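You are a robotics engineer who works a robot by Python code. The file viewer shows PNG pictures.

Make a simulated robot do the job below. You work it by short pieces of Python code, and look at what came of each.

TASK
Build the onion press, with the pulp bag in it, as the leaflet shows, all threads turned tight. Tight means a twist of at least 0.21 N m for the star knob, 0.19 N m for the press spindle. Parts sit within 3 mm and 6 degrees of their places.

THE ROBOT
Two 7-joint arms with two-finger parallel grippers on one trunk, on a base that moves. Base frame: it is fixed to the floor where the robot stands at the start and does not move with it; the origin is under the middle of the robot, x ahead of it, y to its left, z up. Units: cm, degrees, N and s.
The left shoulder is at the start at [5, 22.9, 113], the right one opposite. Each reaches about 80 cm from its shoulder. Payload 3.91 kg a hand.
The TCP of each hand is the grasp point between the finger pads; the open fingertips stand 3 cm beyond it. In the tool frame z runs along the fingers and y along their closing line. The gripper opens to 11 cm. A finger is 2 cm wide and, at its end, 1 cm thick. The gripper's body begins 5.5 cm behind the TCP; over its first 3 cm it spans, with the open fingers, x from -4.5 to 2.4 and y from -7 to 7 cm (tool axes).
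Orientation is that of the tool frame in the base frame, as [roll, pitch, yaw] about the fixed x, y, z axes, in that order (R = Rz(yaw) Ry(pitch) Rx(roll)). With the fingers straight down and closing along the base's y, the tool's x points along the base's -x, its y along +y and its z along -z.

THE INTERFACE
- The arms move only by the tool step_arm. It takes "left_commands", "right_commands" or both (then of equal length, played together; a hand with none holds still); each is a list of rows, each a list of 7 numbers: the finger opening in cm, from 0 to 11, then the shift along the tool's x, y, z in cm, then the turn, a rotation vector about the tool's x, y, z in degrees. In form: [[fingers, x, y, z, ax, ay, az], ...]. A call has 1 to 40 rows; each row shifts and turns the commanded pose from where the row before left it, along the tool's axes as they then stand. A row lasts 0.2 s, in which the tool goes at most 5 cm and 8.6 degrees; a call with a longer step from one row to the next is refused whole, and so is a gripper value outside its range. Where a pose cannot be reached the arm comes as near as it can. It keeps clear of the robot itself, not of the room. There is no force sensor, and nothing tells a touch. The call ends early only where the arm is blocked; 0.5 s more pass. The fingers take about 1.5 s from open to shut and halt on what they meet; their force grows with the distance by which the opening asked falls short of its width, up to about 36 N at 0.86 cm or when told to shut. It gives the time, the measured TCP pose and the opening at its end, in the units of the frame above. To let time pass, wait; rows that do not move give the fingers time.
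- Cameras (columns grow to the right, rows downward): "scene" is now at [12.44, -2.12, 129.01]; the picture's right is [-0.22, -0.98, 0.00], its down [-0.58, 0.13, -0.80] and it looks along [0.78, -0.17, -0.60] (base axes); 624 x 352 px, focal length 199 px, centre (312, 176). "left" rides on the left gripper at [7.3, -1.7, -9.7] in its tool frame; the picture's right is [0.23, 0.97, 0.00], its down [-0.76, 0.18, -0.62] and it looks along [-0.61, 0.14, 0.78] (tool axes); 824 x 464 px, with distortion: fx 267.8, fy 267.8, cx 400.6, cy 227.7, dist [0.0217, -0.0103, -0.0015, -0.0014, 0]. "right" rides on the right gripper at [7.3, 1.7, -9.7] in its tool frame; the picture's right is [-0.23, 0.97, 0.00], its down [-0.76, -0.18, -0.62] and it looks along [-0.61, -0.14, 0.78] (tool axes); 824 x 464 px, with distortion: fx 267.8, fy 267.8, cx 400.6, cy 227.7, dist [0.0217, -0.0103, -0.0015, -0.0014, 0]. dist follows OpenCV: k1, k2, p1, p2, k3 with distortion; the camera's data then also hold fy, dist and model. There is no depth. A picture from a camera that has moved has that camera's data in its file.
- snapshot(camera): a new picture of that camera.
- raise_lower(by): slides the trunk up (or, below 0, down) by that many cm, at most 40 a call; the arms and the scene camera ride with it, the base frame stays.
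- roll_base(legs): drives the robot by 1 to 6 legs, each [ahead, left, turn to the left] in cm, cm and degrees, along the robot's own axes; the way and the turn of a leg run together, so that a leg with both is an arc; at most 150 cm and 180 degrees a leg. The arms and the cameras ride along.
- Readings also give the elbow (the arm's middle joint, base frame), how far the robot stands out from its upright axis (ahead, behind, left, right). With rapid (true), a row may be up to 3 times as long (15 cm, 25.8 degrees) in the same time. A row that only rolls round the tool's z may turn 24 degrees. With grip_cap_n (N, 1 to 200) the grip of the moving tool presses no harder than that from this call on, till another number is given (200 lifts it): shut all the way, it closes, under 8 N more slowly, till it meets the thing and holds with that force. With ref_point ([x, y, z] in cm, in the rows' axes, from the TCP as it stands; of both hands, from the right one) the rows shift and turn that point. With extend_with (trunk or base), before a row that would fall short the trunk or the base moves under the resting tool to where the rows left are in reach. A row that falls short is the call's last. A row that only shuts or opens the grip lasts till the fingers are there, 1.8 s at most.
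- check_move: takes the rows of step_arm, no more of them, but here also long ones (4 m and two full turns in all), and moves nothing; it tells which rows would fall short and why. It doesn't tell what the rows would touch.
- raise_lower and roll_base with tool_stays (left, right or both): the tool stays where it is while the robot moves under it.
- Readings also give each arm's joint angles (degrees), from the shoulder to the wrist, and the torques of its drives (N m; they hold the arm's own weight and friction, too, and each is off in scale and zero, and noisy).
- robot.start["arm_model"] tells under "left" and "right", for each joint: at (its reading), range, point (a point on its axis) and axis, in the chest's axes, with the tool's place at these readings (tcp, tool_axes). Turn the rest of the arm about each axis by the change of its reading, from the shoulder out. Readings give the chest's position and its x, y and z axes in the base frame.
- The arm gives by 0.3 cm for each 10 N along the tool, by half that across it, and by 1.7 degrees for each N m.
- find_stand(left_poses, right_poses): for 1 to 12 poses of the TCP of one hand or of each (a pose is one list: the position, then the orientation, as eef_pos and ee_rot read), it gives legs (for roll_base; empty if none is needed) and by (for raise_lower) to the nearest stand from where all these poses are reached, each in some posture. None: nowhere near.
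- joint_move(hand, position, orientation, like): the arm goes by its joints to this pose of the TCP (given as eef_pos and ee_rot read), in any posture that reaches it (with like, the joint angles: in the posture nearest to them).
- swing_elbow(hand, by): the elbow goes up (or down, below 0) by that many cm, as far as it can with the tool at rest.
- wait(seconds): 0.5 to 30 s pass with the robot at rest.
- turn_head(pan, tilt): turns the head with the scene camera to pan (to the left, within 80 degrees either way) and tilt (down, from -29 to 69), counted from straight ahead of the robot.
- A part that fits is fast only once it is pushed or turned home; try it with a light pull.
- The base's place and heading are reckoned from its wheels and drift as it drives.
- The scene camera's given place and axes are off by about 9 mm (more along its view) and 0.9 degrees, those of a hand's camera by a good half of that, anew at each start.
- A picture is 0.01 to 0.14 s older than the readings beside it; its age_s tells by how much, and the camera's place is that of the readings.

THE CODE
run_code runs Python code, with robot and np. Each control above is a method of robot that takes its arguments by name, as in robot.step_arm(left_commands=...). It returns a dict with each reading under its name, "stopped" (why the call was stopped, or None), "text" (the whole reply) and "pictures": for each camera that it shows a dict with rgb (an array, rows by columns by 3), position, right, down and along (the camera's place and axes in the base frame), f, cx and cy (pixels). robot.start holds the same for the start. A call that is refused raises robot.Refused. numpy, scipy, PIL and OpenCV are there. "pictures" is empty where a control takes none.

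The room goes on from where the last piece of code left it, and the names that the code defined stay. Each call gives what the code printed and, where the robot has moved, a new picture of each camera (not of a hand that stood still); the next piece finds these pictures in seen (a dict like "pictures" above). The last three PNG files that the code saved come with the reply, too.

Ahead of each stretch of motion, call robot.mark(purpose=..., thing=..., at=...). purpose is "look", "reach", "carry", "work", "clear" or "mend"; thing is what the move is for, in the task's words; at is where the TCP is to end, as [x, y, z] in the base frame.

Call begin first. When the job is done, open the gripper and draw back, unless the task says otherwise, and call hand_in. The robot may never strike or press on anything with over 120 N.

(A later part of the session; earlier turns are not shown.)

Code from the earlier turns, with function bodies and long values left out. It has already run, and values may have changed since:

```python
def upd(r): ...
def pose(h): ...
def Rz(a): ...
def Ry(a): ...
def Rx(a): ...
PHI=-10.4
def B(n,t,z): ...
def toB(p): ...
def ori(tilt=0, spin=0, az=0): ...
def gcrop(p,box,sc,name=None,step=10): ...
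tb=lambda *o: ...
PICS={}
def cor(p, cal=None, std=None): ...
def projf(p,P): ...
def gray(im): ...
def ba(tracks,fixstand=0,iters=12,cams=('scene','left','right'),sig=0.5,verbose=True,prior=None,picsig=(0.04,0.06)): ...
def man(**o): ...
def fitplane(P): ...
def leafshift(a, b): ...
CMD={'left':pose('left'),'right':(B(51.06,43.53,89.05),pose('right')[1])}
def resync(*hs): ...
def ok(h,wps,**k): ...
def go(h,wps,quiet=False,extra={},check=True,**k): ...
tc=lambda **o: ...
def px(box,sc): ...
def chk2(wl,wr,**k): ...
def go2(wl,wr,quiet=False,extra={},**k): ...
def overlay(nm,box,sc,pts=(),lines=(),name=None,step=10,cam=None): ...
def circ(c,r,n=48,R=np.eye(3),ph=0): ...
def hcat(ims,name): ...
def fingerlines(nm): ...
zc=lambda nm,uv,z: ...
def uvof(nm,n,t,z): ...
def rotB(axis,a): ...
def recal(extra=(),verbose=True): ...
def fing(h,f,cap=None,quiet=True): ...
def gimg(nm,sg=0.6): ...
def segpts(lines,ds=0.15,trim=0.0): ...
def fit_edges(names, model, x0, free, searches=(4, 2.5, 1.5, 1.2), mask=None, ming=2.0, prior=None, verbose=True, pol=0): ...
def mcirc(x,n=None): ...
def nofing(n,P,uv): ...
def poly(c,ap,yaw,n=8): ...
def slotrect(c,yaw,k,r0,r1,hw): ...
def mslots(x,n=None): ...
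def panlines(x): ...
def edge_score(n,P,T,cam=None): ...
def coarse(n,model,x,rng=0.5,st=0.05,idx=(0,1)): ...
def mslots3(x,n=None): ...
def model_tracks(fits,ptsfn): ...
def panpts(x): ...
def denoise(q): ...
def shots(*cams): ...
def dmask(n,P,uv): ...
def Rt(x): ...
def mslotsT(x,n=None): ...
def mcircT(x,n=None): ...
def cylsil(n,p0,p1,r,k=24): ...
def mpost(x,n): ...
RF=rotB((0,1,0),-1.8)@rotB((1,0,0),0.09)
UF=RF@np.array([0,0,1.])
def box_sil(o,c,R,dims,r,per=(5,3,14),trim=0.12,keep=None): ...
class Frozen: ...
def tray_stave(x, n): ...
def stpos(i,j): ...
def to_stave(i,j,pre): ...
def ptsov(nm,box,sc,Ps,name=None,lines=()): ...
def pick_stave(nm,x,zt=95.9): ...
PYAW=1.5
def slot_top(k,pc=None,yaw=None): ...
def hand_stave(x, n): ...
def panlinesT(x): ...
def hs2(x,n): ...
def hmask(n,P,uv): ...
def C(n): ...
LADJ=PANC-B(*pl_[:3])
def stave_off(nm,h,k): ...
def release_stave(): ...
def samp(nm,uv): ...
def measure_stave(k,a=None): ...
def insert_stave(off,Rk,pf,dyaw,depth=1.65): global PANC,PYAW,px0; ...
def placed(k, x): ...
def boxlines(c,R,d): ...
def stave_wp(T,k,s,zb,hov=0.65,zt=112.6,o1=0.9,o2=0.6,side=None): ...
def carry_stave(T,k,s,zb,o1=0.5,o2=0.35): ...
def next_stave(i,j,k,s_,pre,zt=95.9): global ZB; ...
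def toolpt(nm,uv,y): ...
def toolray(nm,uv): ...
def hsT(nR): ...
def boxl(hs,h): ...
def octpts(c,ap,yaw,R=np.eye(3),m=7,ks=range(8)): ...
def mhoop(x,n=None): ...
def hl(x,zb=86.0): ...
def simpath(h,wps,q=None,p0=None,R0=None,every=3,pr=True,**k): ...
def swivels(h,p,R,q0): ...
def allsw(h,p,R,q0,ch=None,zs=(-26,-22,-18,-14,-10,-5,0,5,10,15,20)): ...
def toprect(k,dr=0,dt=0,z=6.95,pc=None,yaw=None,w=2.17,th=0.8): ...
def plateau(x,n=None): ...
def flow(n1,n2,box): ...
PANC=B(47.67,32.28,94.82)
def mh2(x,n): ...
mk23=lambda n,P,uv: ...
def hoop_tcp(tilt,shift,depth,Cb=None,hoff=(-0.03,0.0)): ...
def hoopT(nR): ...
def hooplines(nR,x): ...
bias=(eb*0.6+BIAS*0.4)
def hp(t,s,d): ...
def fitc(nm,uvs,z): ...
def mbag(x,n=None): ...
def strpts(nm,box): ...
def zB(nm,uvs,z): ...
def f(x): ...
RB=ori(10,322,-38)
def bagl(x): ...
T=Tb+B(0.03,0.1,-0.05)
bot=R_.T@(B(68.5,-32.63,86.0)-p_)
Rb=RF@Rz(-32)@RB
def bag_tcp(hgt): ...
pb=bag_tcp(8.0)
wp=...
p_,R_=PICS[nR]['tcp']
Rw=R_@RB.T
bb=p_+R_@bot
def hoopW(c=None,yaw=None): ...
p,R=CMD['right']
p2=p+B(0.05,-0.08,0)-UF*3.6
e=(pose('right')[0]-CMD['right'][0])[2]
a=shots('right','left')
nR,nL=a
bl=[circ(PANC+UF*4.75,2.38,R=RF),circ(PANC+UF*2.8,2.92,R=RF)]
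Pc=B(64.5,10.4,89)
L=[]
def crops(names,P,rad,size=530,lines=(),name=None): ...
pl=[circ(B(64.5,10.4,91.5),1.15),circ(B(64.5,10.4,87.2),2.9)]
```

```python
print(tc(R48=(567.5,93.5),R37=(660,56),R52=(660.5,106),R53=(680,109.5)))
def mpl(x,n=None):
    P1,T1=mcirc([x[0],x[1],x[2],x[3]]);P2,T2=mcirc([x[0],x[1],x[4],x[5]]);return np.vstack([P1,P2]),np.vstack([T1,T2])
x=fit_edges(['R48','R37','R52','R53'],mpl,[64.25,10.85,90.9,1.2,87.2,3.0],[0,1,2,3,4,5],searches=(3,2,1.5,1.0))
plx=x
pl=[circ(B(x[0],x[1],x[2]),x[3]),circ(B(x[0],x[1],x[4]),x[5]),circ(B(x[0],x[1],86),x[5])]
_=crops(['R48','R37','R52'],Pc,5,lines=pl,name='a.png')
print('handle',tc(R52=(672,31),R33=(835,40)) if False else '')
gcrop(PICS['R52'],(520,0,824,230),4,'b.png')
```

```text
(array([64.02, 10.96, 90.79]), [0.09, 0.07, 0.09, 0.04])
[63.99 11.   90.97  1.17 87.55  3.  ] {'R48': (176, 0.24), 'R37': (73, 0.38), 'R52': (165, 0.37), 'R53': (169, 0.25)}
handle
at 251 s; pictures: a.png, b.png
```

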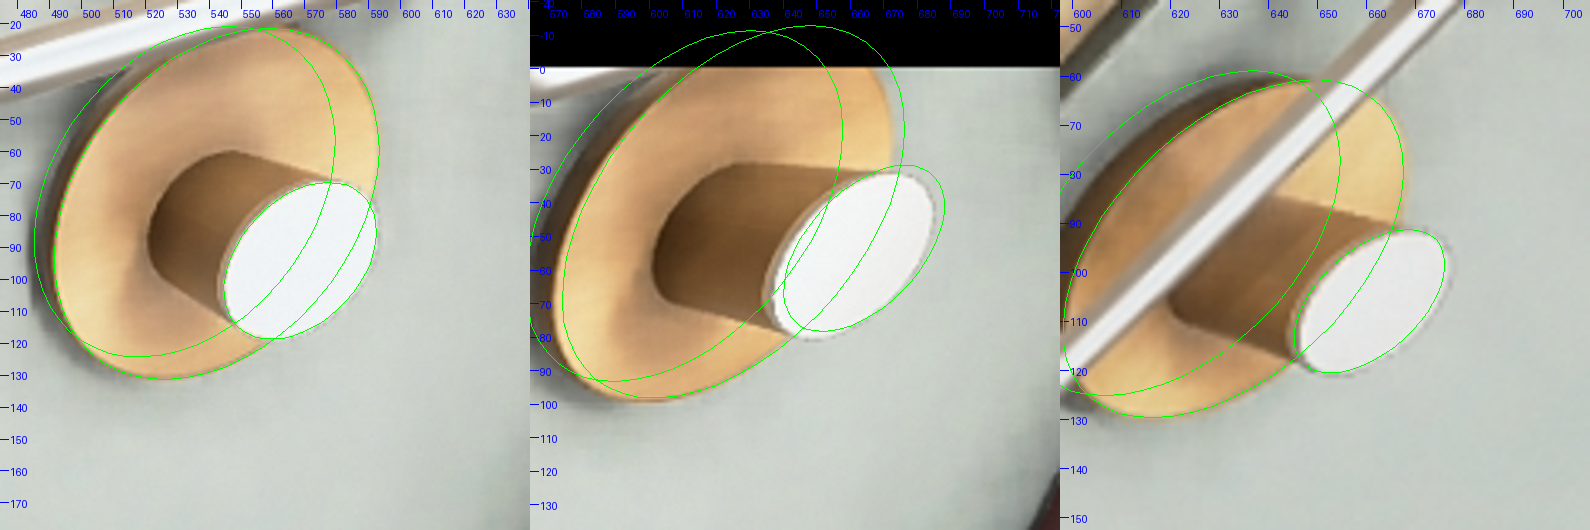

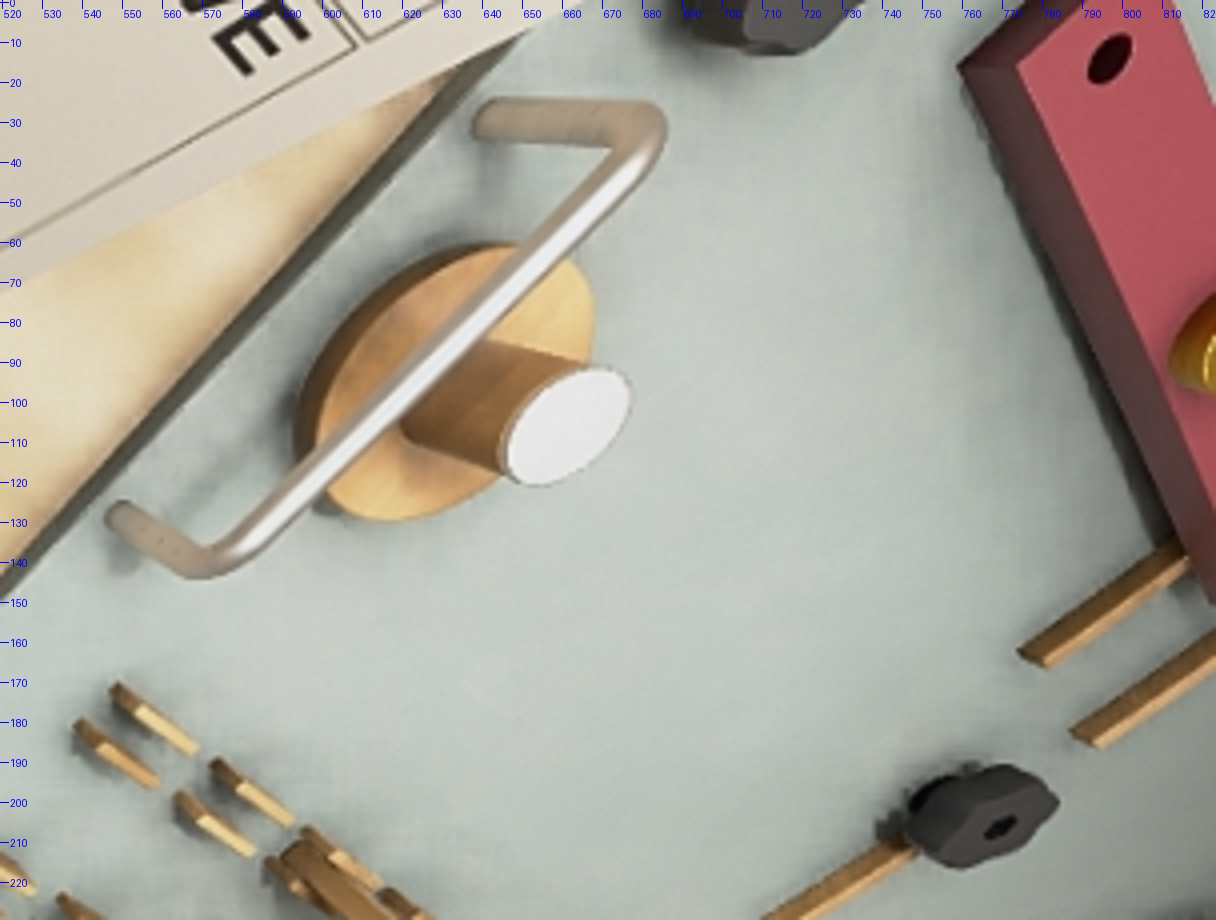

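```python
print('handle feet',zc('R52',(641,30),86),zc('R52',(549,128),86))
p,R=CMD['right']
RP=ori(0,237);Tp=B(63.99,10.98,91.7)
wp=[(p+UF*2.5,R,6.6),(B(50,31,112.5),ori(6,283,-70),6),(B(55,20,112.5),ori(2,262,-70),5),(B(61.5,11.5,104),ori(0,243),4.2),(Tp+B(0,-0.1,6),RP,3.8),(Tp+B(0,0,3.3),RP,3.6)]
robot.mark(purpose="reach",thing="plunger",at=list(Tp))
go('right',wp,blend=1)
a=shots('right');nR=a[0]
x=fit_edges([nR],mpl,coarse(nR,mpl,plx,0.3),[0,1],searches=(1.5,1.0),mask=lambda n,P,uv:uv[:,1]<155)
pl=[circ(B(x[0],x[1],x[2]),x[3]),circ(B(x[0],x[1],x[4]),x[5])]
overlay(nR,(290,50,500,260),5,lines=pl,name='a.png')
```

```text
handle feet [67.9 14.5 86. ] [57.9  14.41 86.  ]
t 254.0 stopped None
right pos [64.9, -0.93, 95.03] B [64.   10.8  95.03] rot [180.0, 0.0, 46.4] gap 3.58 q [94.6, 26.0, -103.0, 79.5, -83.8, 80.1, -3.7] tau [13.62, -0.86, 5.26, -0.28, 0.04, -0.01, -0.08] elbowB [ 44.65 -11.51 118.93]
  err B [ 0.01 -0.18  0.03] [-0.  -0.   0.2]
shots ['R73']
[64.1  10.89 90.97  1.17 87.55  3.  ] {'R73': (63, 0.15)}
at 254 s; pictures: scene, right, a.png
```

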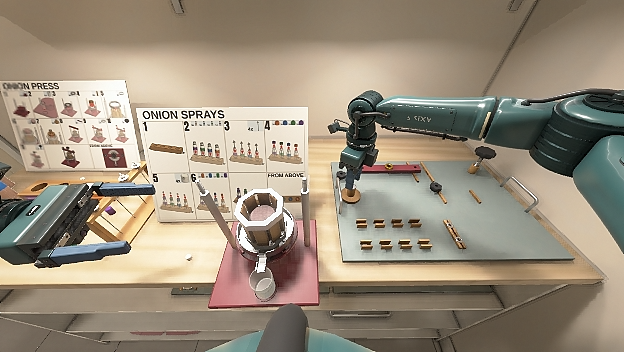

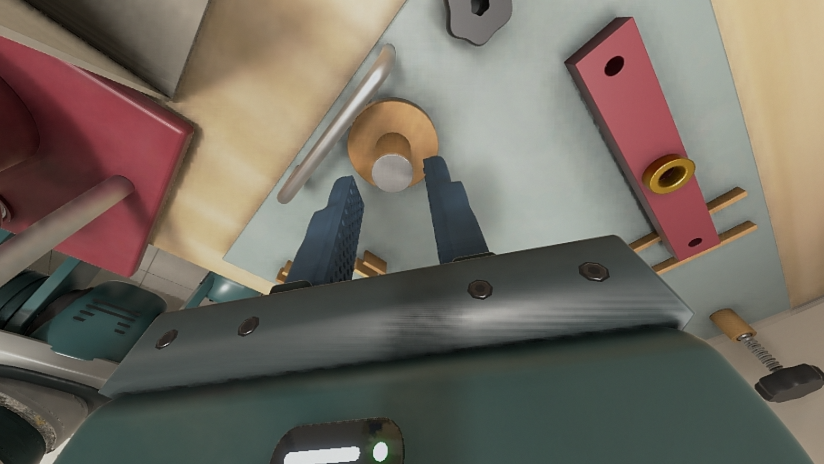

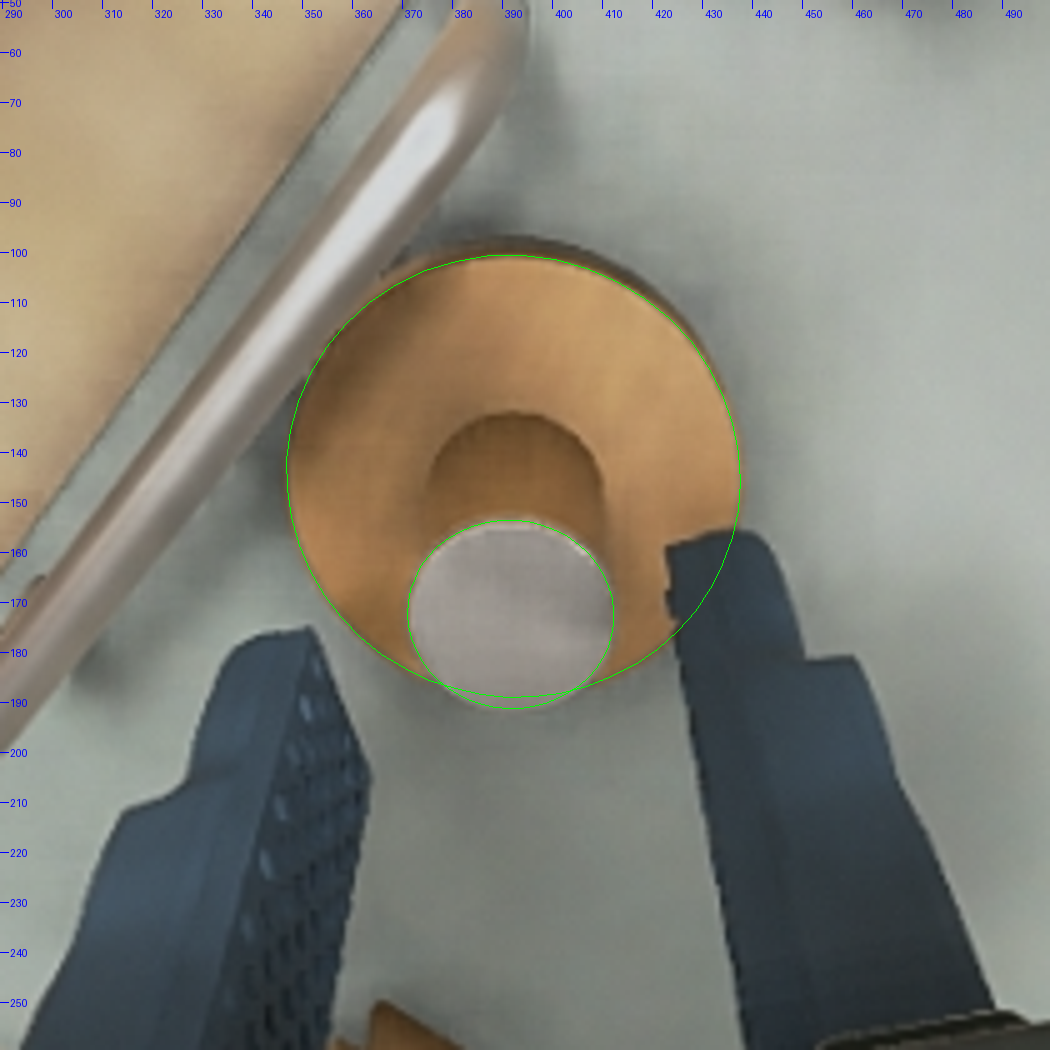

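```python
T=Tp+B(0.08,0.07,0)
go('right',[(T,RP,3.2)],v=1.5,quiet=True)
r=fing('right',0,cap=22)
assert 2.0<r['right_finger_gap']<2.6
a=shots('right');nR=a[0];p_,R_=PICS[nR]['tcp']
x=fit_edges([nR],mpl,coarse(nR,mpl,x,0.3),[0,1],searches=(1.5,1.0),mask=lambda n,P,uv:uv[:,1]<155)
bot=R_.T@(B(x[0],x[1],86.0)-p_);print('bot',bot);bot[1]=0
Rb=RF@ori(0,250)
def pl_tcp(hgt): return PANC+UF*hgt-Rb@bot-bias
pb=pl_tcp(8.0)
wp=[(T+B(0,-0.15,0.7),RP,0),(T+B(0,-1.2,2.2),RP,0),(T+B(-0.5,-1.5,8),RP,0),(B(59,12,106),ori(0,240),0),(B(56,22,111),ori(0,246),0),(B(52,31.5,111.2),Rb,0),(pb+UF*2,Rb,0),(pb,Rb,0)]
robot.mark(purpose="carry",thing="plunger",at=list(pl_tcp(4.75)))
go('right',wp[:2],v=1.0,quiet=True,ease=False)
go('right',wp[2:],blend=1)
a=shots('right','left');nR,nL=a;PICS[nL]['adj']=LADJ
p_,R_=PICS[nR]['tcp']
def mplT(y,n=None):
    R=R_@Ry(y[3])@Rx(y[4]);b=p_+R_@np.array(y[:3]);return segpts([circ(b-R[:,2]*1.55,3.0,96,R),circ(b-R[:,2]*4.97,1.17,48,R)])
y=fit_edges([nR],mplT,list(bot)+[0,0],[0,1],searches=(2,1.5,1.0),mask=lambda n,P,uv:(uv[:,1]<155)|((uv[:,0]>375)&(uv[:,0]<405)))
def mhW(x,n=None):
    c=B(*x[:3]);P1,T1=octpts(c,4.41,x[3],RF);P2,T2=octpts(c,3.37,x[3],RF);return np.vstack([P1,P2]),np.vstack([T1,T2])
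hw=fit_edges([nR],mhW,list(toB(PANC+UF*7.29))+[PYAW],[0,1,3],searches=(2,1.5,1.0),mask=lambda n,P,uv:uv[:,1]<150)
off=RF.T@(p_+R_@y[:3]-B(*hw[:3]));print('off from hoop top',toB(off))
bb=p_+R_@y[:3];bl=[circ(bb-R_[:,2]*1.55,3.0,R=R_),circ(bb,3.0,R=R_),circ(bb-R_[:,2]*4.97,1.17,R=R_)]
overlay(nR,(290,30,500,240),5,lines=bl+hoopW(B(*hw[:3]),hw[3]),name='a.png');overlay(nL,(340,10,480,160),7,lines=bl+hoopW(B(*hw[:3]),hw[3]),name='b.png')
```

```text
gap 2.31 t 256.7 None
shots ['R74']
[64.21 10.91 90.97  1.17 87.55  3.  ] {'R74': (33, 0.2)}
bot [-0.04  0.05  5.7 ]
t 260.7 stopped None
right pos [52.41, 23.19, 108.65] B [ 47.36  32.27 108.65] rot [178.7, -0.8, 59.2] gap 2.31 q [110.7, 0.2, -92.1, 90.4, -70.9, 87.7, 20.5] tau [10.58, 2.27, 4.99, -1.81, -0.06, -0.02, -0.07] elbowB [ 45.05   2.12 128.24]
  err B [ 0.25 -0.01  0.14] [0.36 0.09 0.41]
shots ['R75', 'L75']
[-0.02  0.06  5.7   0.    0.  ] {'R75': (58, 0.21)}
[ 47.54  32.24 102.11   2.27] {'R75': (51, 0.2)}
off from hoop top [0.05 0.06 0.84]
at 261 s; pictures: scene, right, a.png, b.png
```

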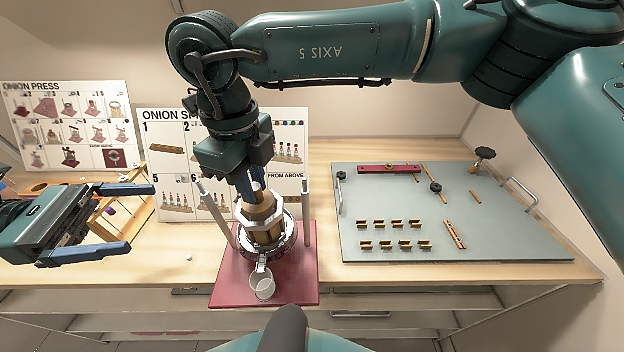

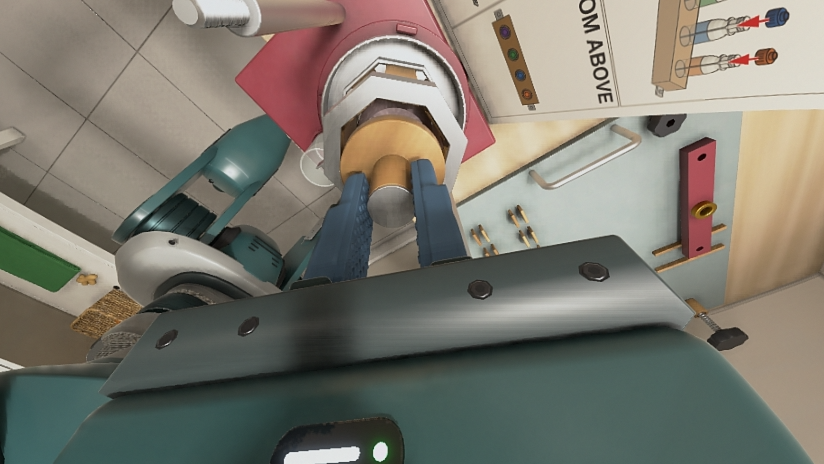

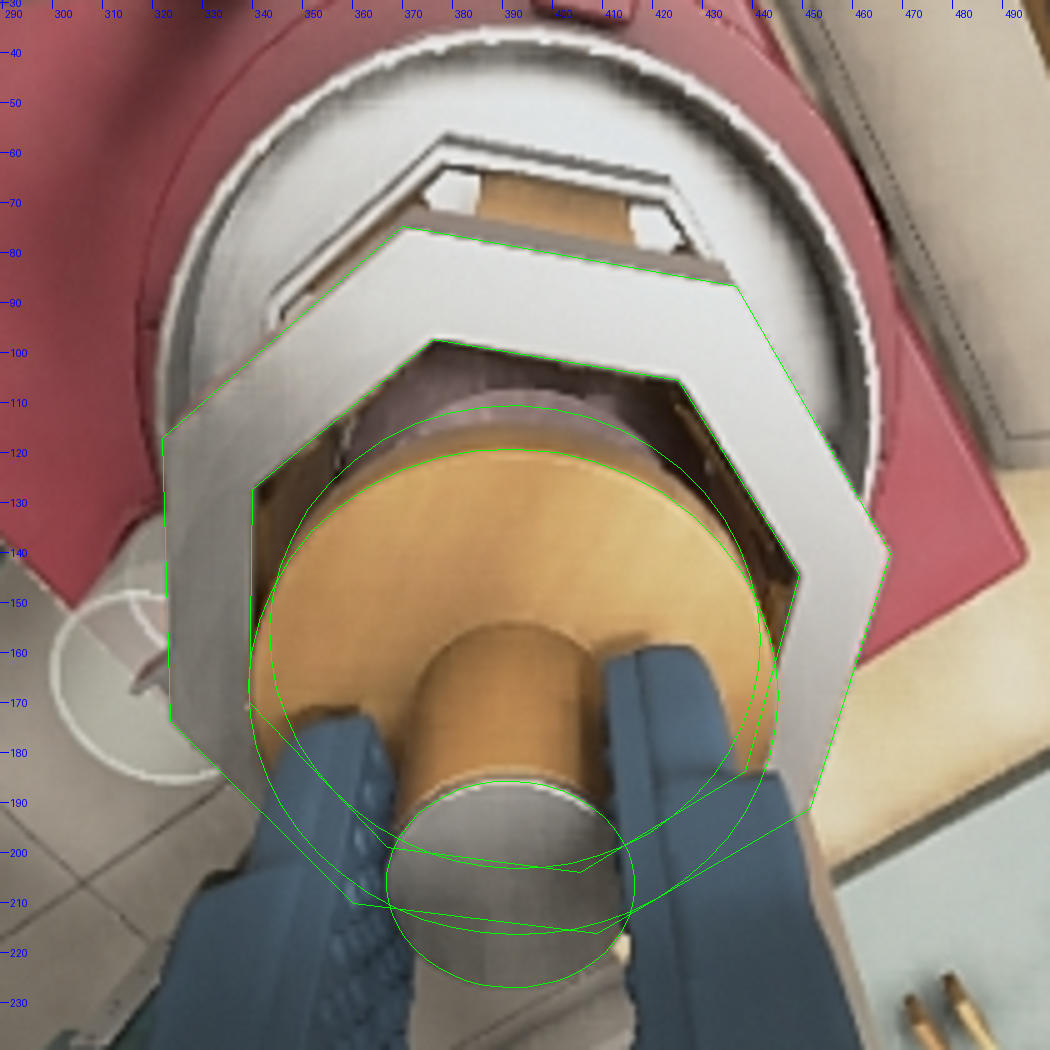

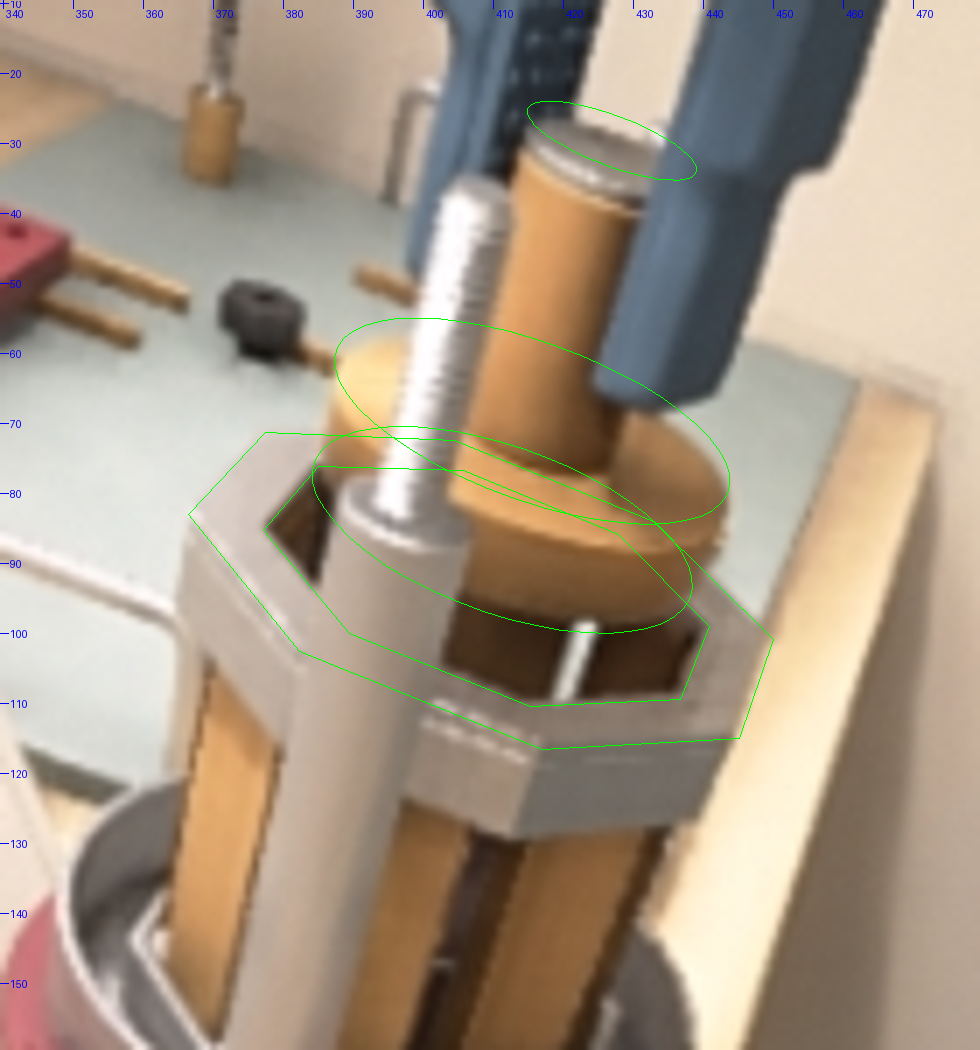

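```python
p,R=CMD['right'];c_=B(-0.02,0,0)
go('right',[(p+c_-UF*2.2,R,0)],v=0.6)
e=(pose('right')[0]-CMD['right'][0])[2]
if e<0.3: go('right',[(p+c_-UF*3.5,R,0)],v=0.5)
a=shots('right','left');nR,nL=a;PICS[nL]['adj']=LADJ
p_,R_=PICS[nR]['tcp'];print('plunger bottom above plateau',(p_+R_@bot-PANC)@UF)
gcrop(PICS[nR],(290,50,500,260),5,'a.png');gcrop(PICS[nL],(340,10,480,160),7,'b.png')
```

```text
t 262.2 stopped None
right pos [52.46, 23.2, 106.48] B [ 47.41  32.29 106.48] rot [178.7, -0.8, 59.2] gap 2.31 q [108.8, 0.3, -93.9, 91.5, -72.9, 85.7, 21.0] tau [11.11, 2.16, 5.0, -1.32, -0.19, -0.11, 0.01] elbowB [ 45.24   2.43 126.94]
  err B [0.25 0.   0.17] [0.36 0.09 0.41]
t 263.5 stopped None
right pos [52.52, 23.3, 105.12] B [ 47.45  32.4  105.12] rot [178.7, -0.8, 59.2] gap 2.31 q [107.6, 0.0, -95.1, 92.0, -74.1, 84.4, 21.4] tau [11.21, 2.62, 5.36, -1.02, -0.15, -0.12, -0.04] elbowB [ 45.4    2.24 126.56]
  err B [0.25 0.11 0.1 ] [0.36 0.09 0.41]
shots ['R76', 'L76']
plunger bottom above plateau 4.559153963943569
at 264 s; pictures: scene, right, a.png, b.png
```

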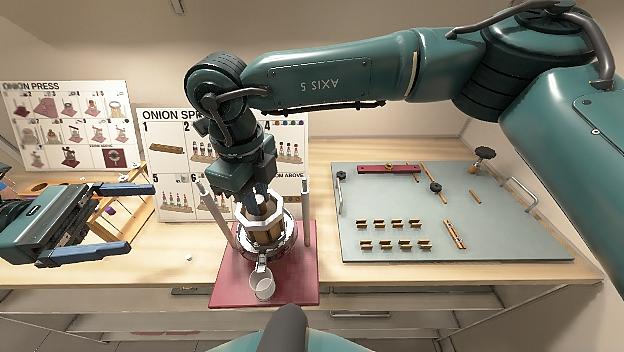

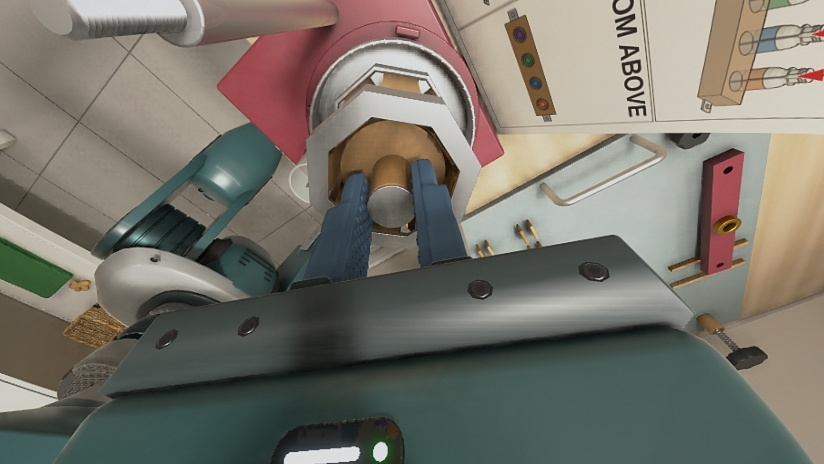

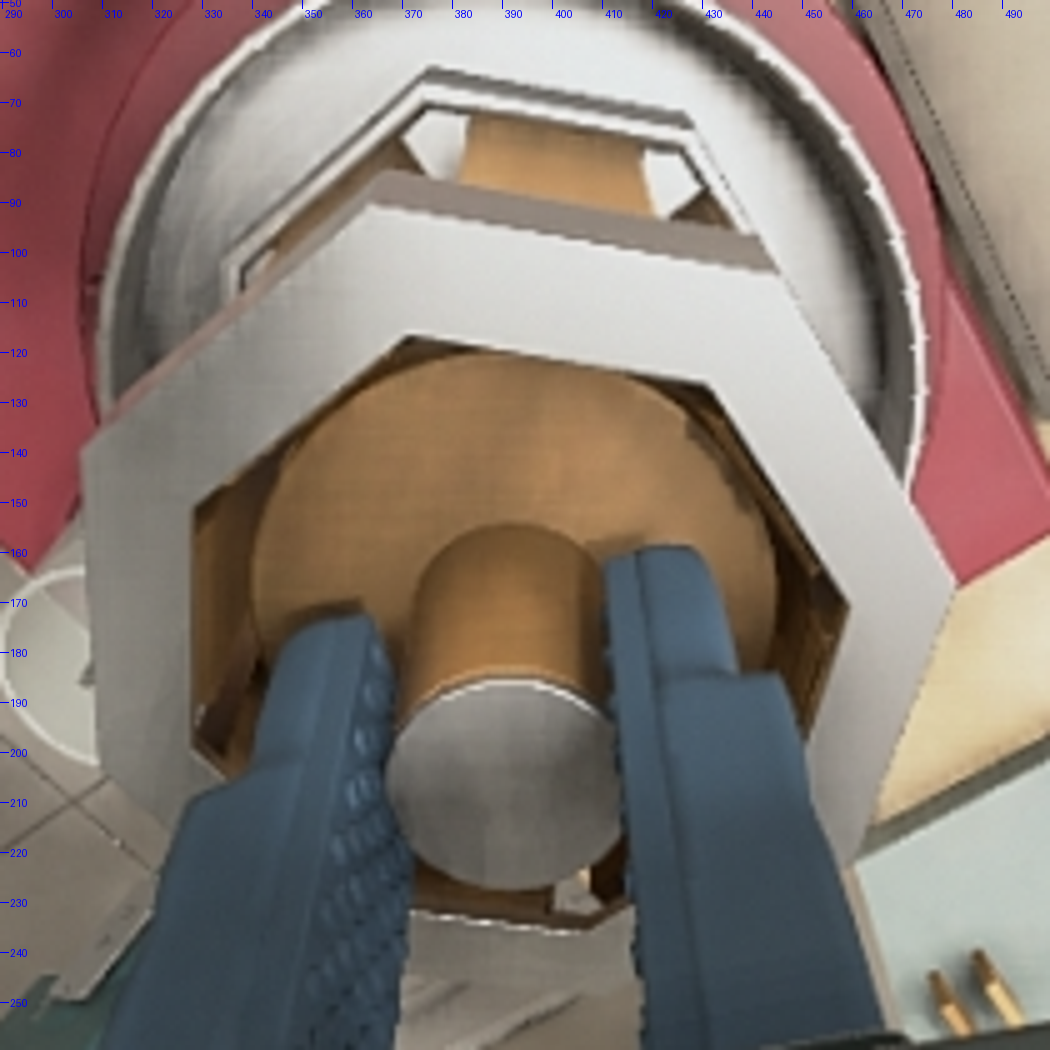

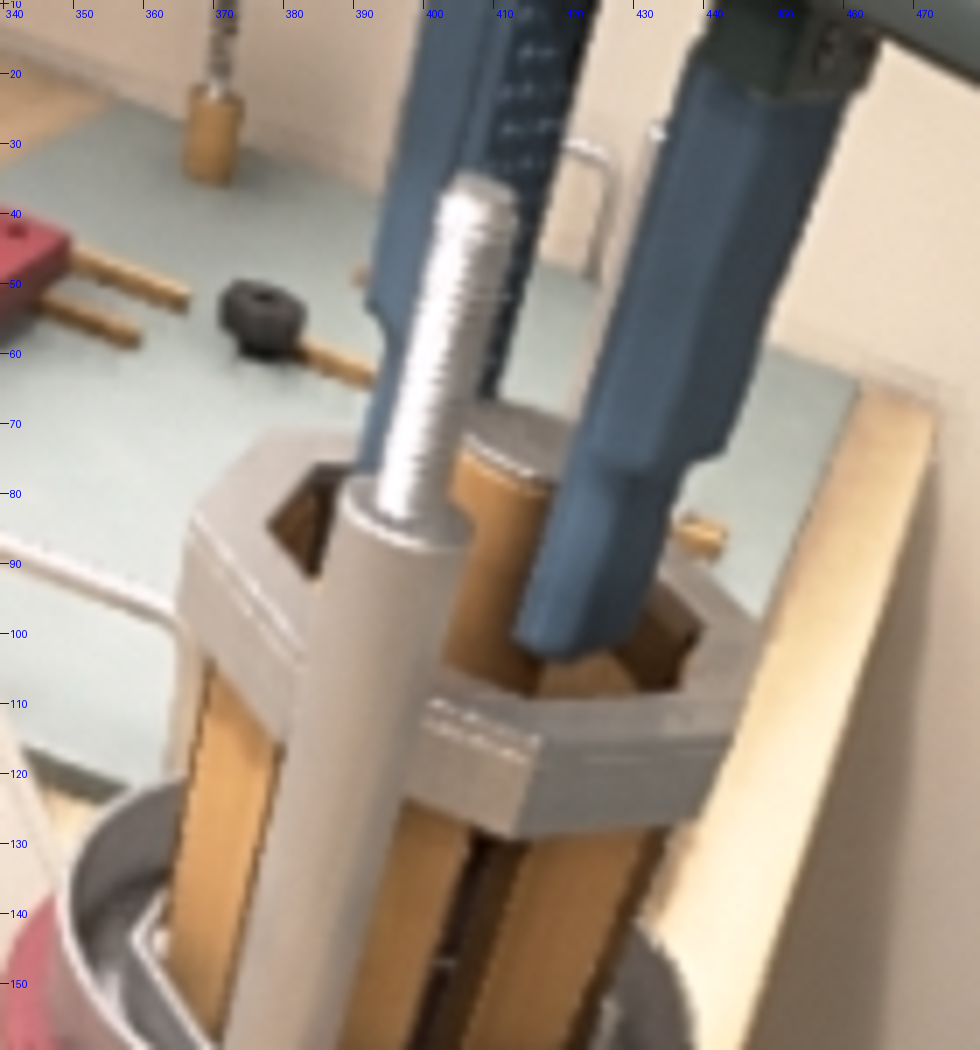

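```python
p,R=CMD['right'];go('right',[(p-UF*0.3,R,0)],v=0.3)
robot.mark(purpose="clear",thing="plunger",at=list(p+UF*7))
fing('right',3.3)
a=shots('right','left');nR,nL=a;PICS[nL]['adj']=LADJ
gcrop(PICS[nR],(290,50,500,260),4,'a.png')
gcrop(PICS['R73'],(550,0,780,290),4,'b.png');gcrop(PICS['R74'],(550,0,824,320),3.5,'c.png')
```

```text
t 264.2 stopped None
right pos [52.37, 23.23, 104.85] B [ 47.32  32.3  104.85] rot [178.5, -0.8, 59.4] gap 2.31 q [107.4, 0.0, -95.2, 92.1, -74.4, 84.2, 21.5] tau [10.51, 1.32, 4.47, -1.39, -0.16, -0.14, -0.01] elbowB [ 45.54   2.37 126.17]
  err B [0.11 0.01 0.13] [0.16 0.09 0.21]
gap 3.3 t 264.8 None
shots ['R77', 'L77']
at 265 s; pictures: scene, right, a.png, b.png, c.png
```

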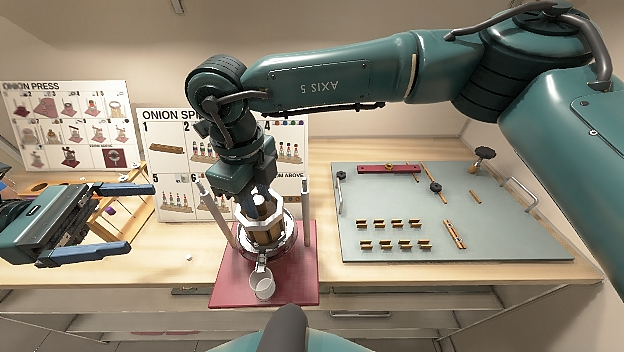

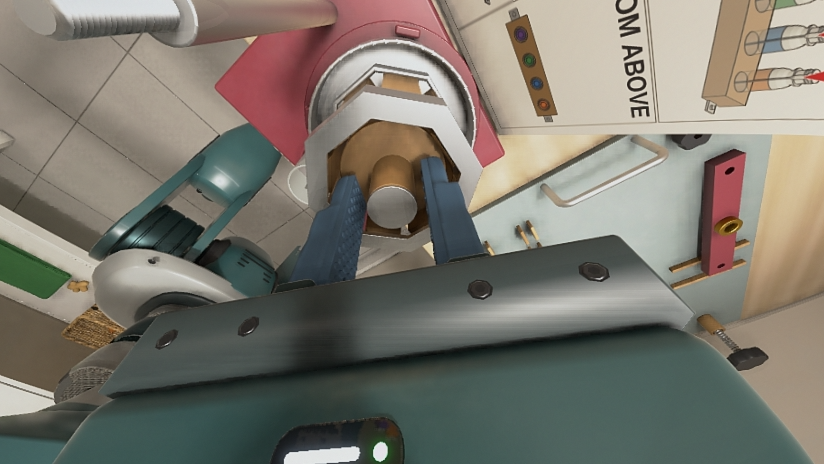

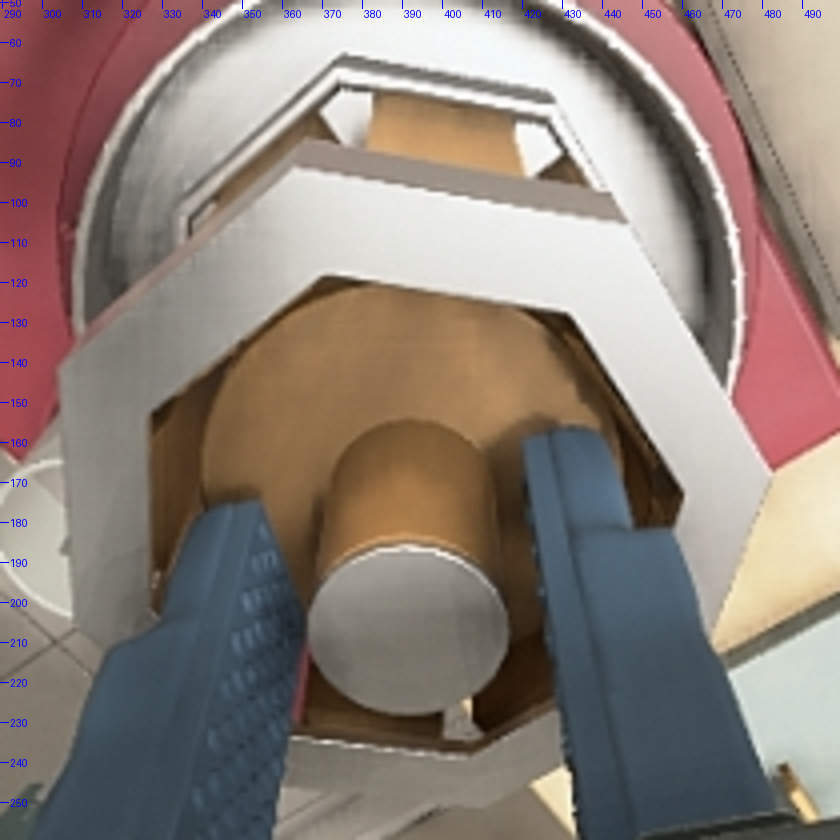

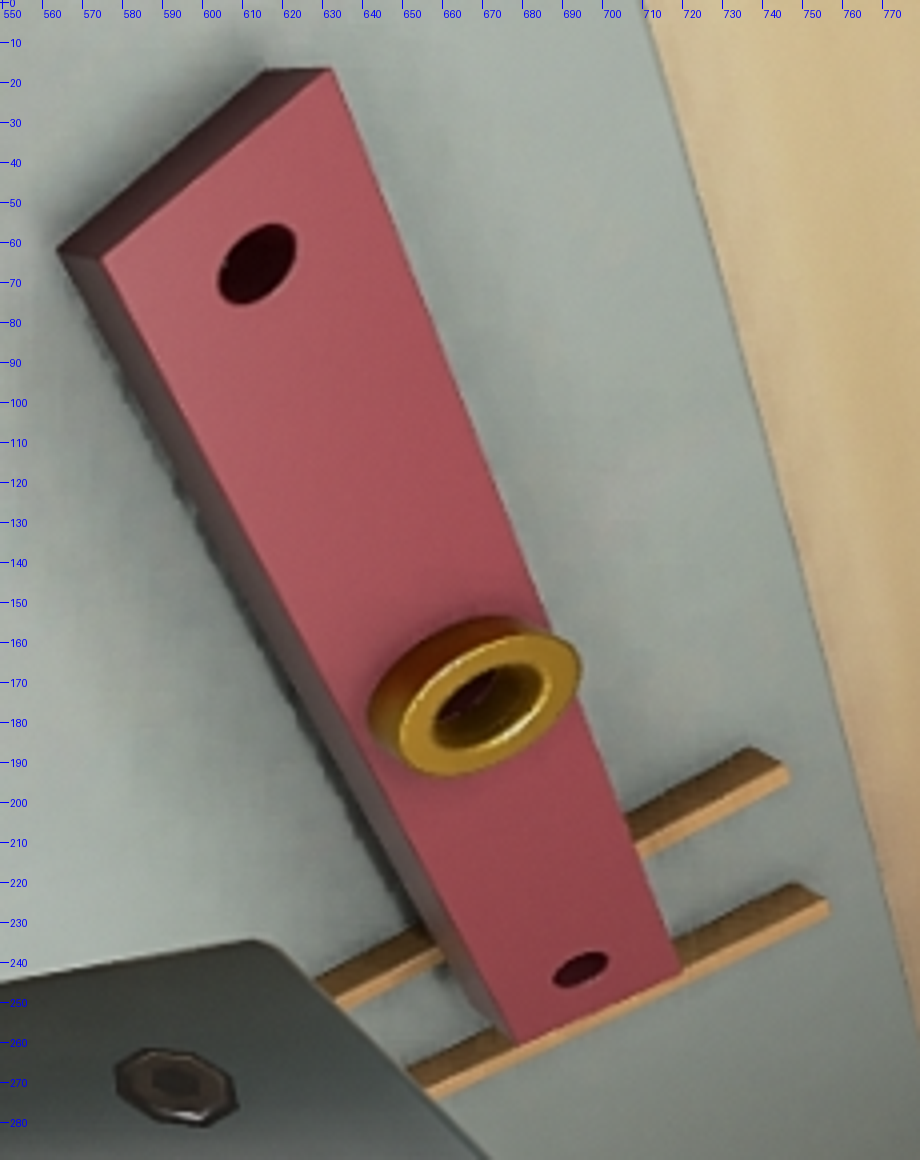

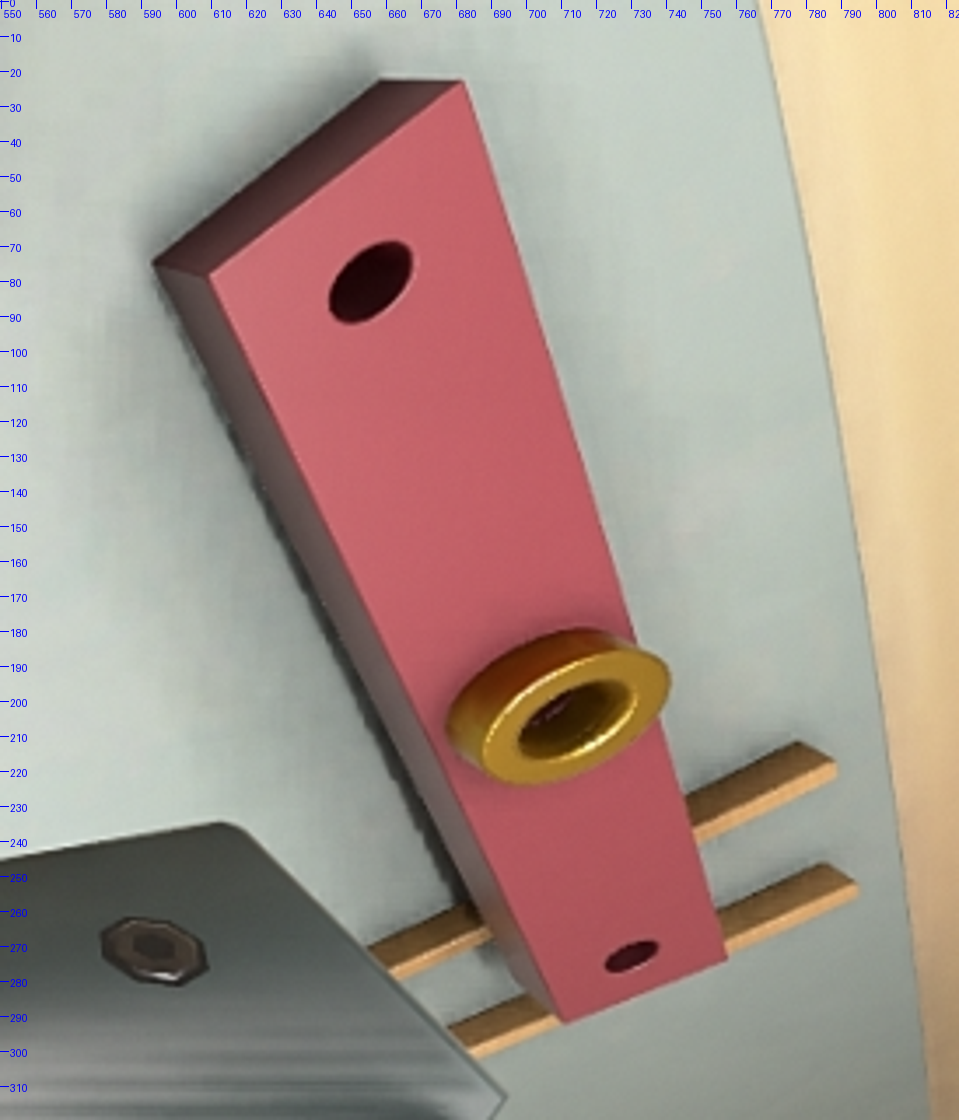

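```python
for nm,o in [('holeL',dict(R73=(613.7,65.3),R74=(655.3,80),R52=(796.7,14),R76=(729.5,171))),('holeR',dict(R73=(694.5,241.7),R74=(729.8,272.8),R76=(721,265.5))),('nut',dict(R73=(672,175),R74=(714,204),R76=(730,225))),('c1',dict(R73=(574.6,64),R74=(609.3,78),R52=(773.7,16.3)))]:
    print(nm,tc(**o))
def beam_geo(c,R,d):
    # c: centre of top face, R: x along beam, z up; d=(L,W,H,hs,hr,nr,nh)
    L,W,H,hs,hr,nr,nh=d
    top=np.array([c+R@np.array([a*L/2,b*W/2,0]) for a,b in[(-1,-1),(1,-1),(1,1),(-1,1),(-1,-1)]])
    return top,[circ(c+R[:,0]*s*hs/2,hr,24,R) for s in(-1,1)],circ(c+R[:,2]*nh,nr,36,R),top-R[:,2]*H
def rectpts(top,ns=(24,5,24,5)):
    P=[];T=[]
    for i,n in enumerate(ns):
        for s in np.linspace(0.06,0.94,n):P.append(top[i]+s*(top[i+1]-top[i]));T.append((top[i+1]-top[i])/np.linalg.norm(top[i+1]-top[i]))
    return np.array(P),np.array(T)
def bpose(x): return B(*x[:3]),Rz(PHI+90+x[3])@Ry(x[4])@Rx(x[5])
def mbeam(x,n=None):
    c,R=bpose(x);top,hs_,nut,_=beam_geo(c,R,x[6:13]);P1,T1=rectpts(top);P2,T2=segpts(hs_+[nut]);return np.vstack([P1,P2]),np.vstack([T1,T2])
```

```text
holeL (array([75.93,  5.32, 87.85]), [0.04, 0.07, 0.08, 0.06])
holeR (array([ 75.49, -12.3 ,  88.47]), [0.03, 0.06, 0.04])
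nut (array([75.88, -3.53, 88.71]), [0.12, 0.02, 0.13])
c1 (array([74.59,  6.81, 87.58]), [0.01, 0.08, 0.07])
at 265 s; pictures: none, as the robot has not moved
```

```python
def mbeam2(x,n=None):
    y=np.array(x[:13]);k={'R73':0,'R74':1,'R76':2,'R75':3}[n]
    if k: y[:3]+=x[13+3*(k-1):16+3*(k-1)]
    return mbeam(y)
x0=[75.68,-3.49,88.05,-1.4,1.8,0,20.6,2.8,1.6,17.63,0.48,1.3,0.6]+[0]*9
names=['R73','R74','R76','R75']
x=fit_edges(names,mbeam2,x0,[0,1,2,3,4,6,7,9,10,11,12]+list(range(13,22)),searches=(4,2.5,1.5,1.0),prior=[1,1,1,3,3,1,1,.3,.2,.3,.3]+[0.08]*9)
bm=x[:13].copy()
def beaml(x,dims=None,c=None,R=None):
    if c is None: c,R=bpose(x)
    top,hs_,nut,bt=beam_geo(c,R,x[6:13] if dims is None else dims);return [top,nut,bt]+hs_
overlay('R73',(550,0,780,290),4,lines=beaml(bm),name='a.png')
```

```text
[75.77 -3.64 88.06 -1.65  2.42  0.   20.81  2.96  1.6  17.64  0.48  1.3   0.78  0.03  0.06 -0.07  0.06  0.   -0.19 -0.04  0.05 -0.11] {'R73': (142, 0.13), 'R74': (139, 0.13), 'R76': (138, 0.15), 'R75': (139, 0.16)}
at 265 s; pictures: a.png
```

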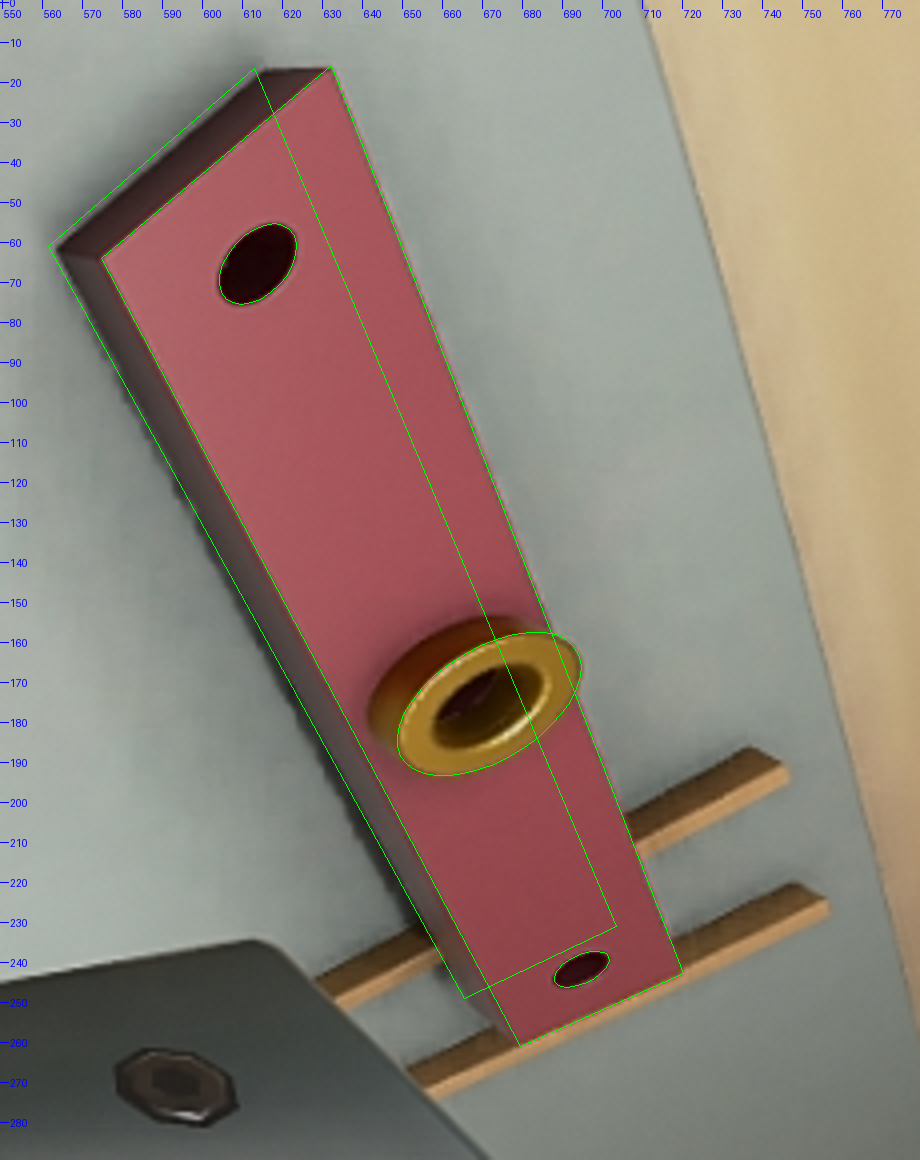

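```python
TL=B(47.06,41.08,109.26);TRt=B(47.37,23.5,109.26)
def studl(tip): return [circ(tip,0.3,24,RF),circ(tip-UF*0.1,0.4,24,RF),circ(tip-UF*3.0,0.4,24,RF),circ(tip-UF*3.0,0.75,24,RF)]
L=[]
for nm,q in PICS.items():
    if q['stand']<6: continue
    for tn,P in (('L',TL),('R',TRt)):
        c=C(nm);uv=projf(c,P)[0];H,W=q['rgb'].shape[:2];d=np.linalg.norm(c['position']-P)
        if nm[0]=='R' and (P-c['position'])@c['along']>0 and 0<uv[0]<W and 0<uv[1]<(300-(uv[0]-200)*0.165) and d<25: print(tn,nm,round(d,1),uv.round(0),toB(c['position']).round(1))
crops(['R75','R77','R58'],TL-UF*1.2,2.2,lines=studl(TL),name='a.png');_=crops(['R62','R63','R49'],TRt-UF*1.2,2.2,lines=studl(TRt),name='b.png')
```

```text
L R34 11.1 [ 97. 163.] [ 54.1  35.9 116.2]
L R39 9.0 [791.  30.] [ 41.1  36.1 113.8]
L R40 8.6 [326. 252.] [ 41.1  36.1 112.8]
L R43 7.5 [181. 120.] [ 50.8  38.4 115.2]
L R44 9.4 [198.  72.] [ 50.6  37.5 117.3]
L R47 12.5 [262. 271.] [ 53.8  33.9 117.1]
R R47 14.5 [751. 187.] [ 53.8  33.9 117.1]
L R56 6.9 [63. 65.] [ 52.5  39.1 113. ]
L R58 5.8 [445.  33.] [ 46.   40.8 114.9]
R R62 16.1 [292. 264.] [ 50.4  35.4 119.7]
R R63 16.2 [293. 265.] [ 50.3  35.5 119.7]
L R75 10.7 [187.  11.] [ 51.3  38.  118.6]
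L R76 7.9 [54. 15.] [ 51.5  38.  115. ]
L R77 7.6 [33. 13.] [ 51.4  38.  114.6]
at 265 s; pictures: a.png, b.png
```

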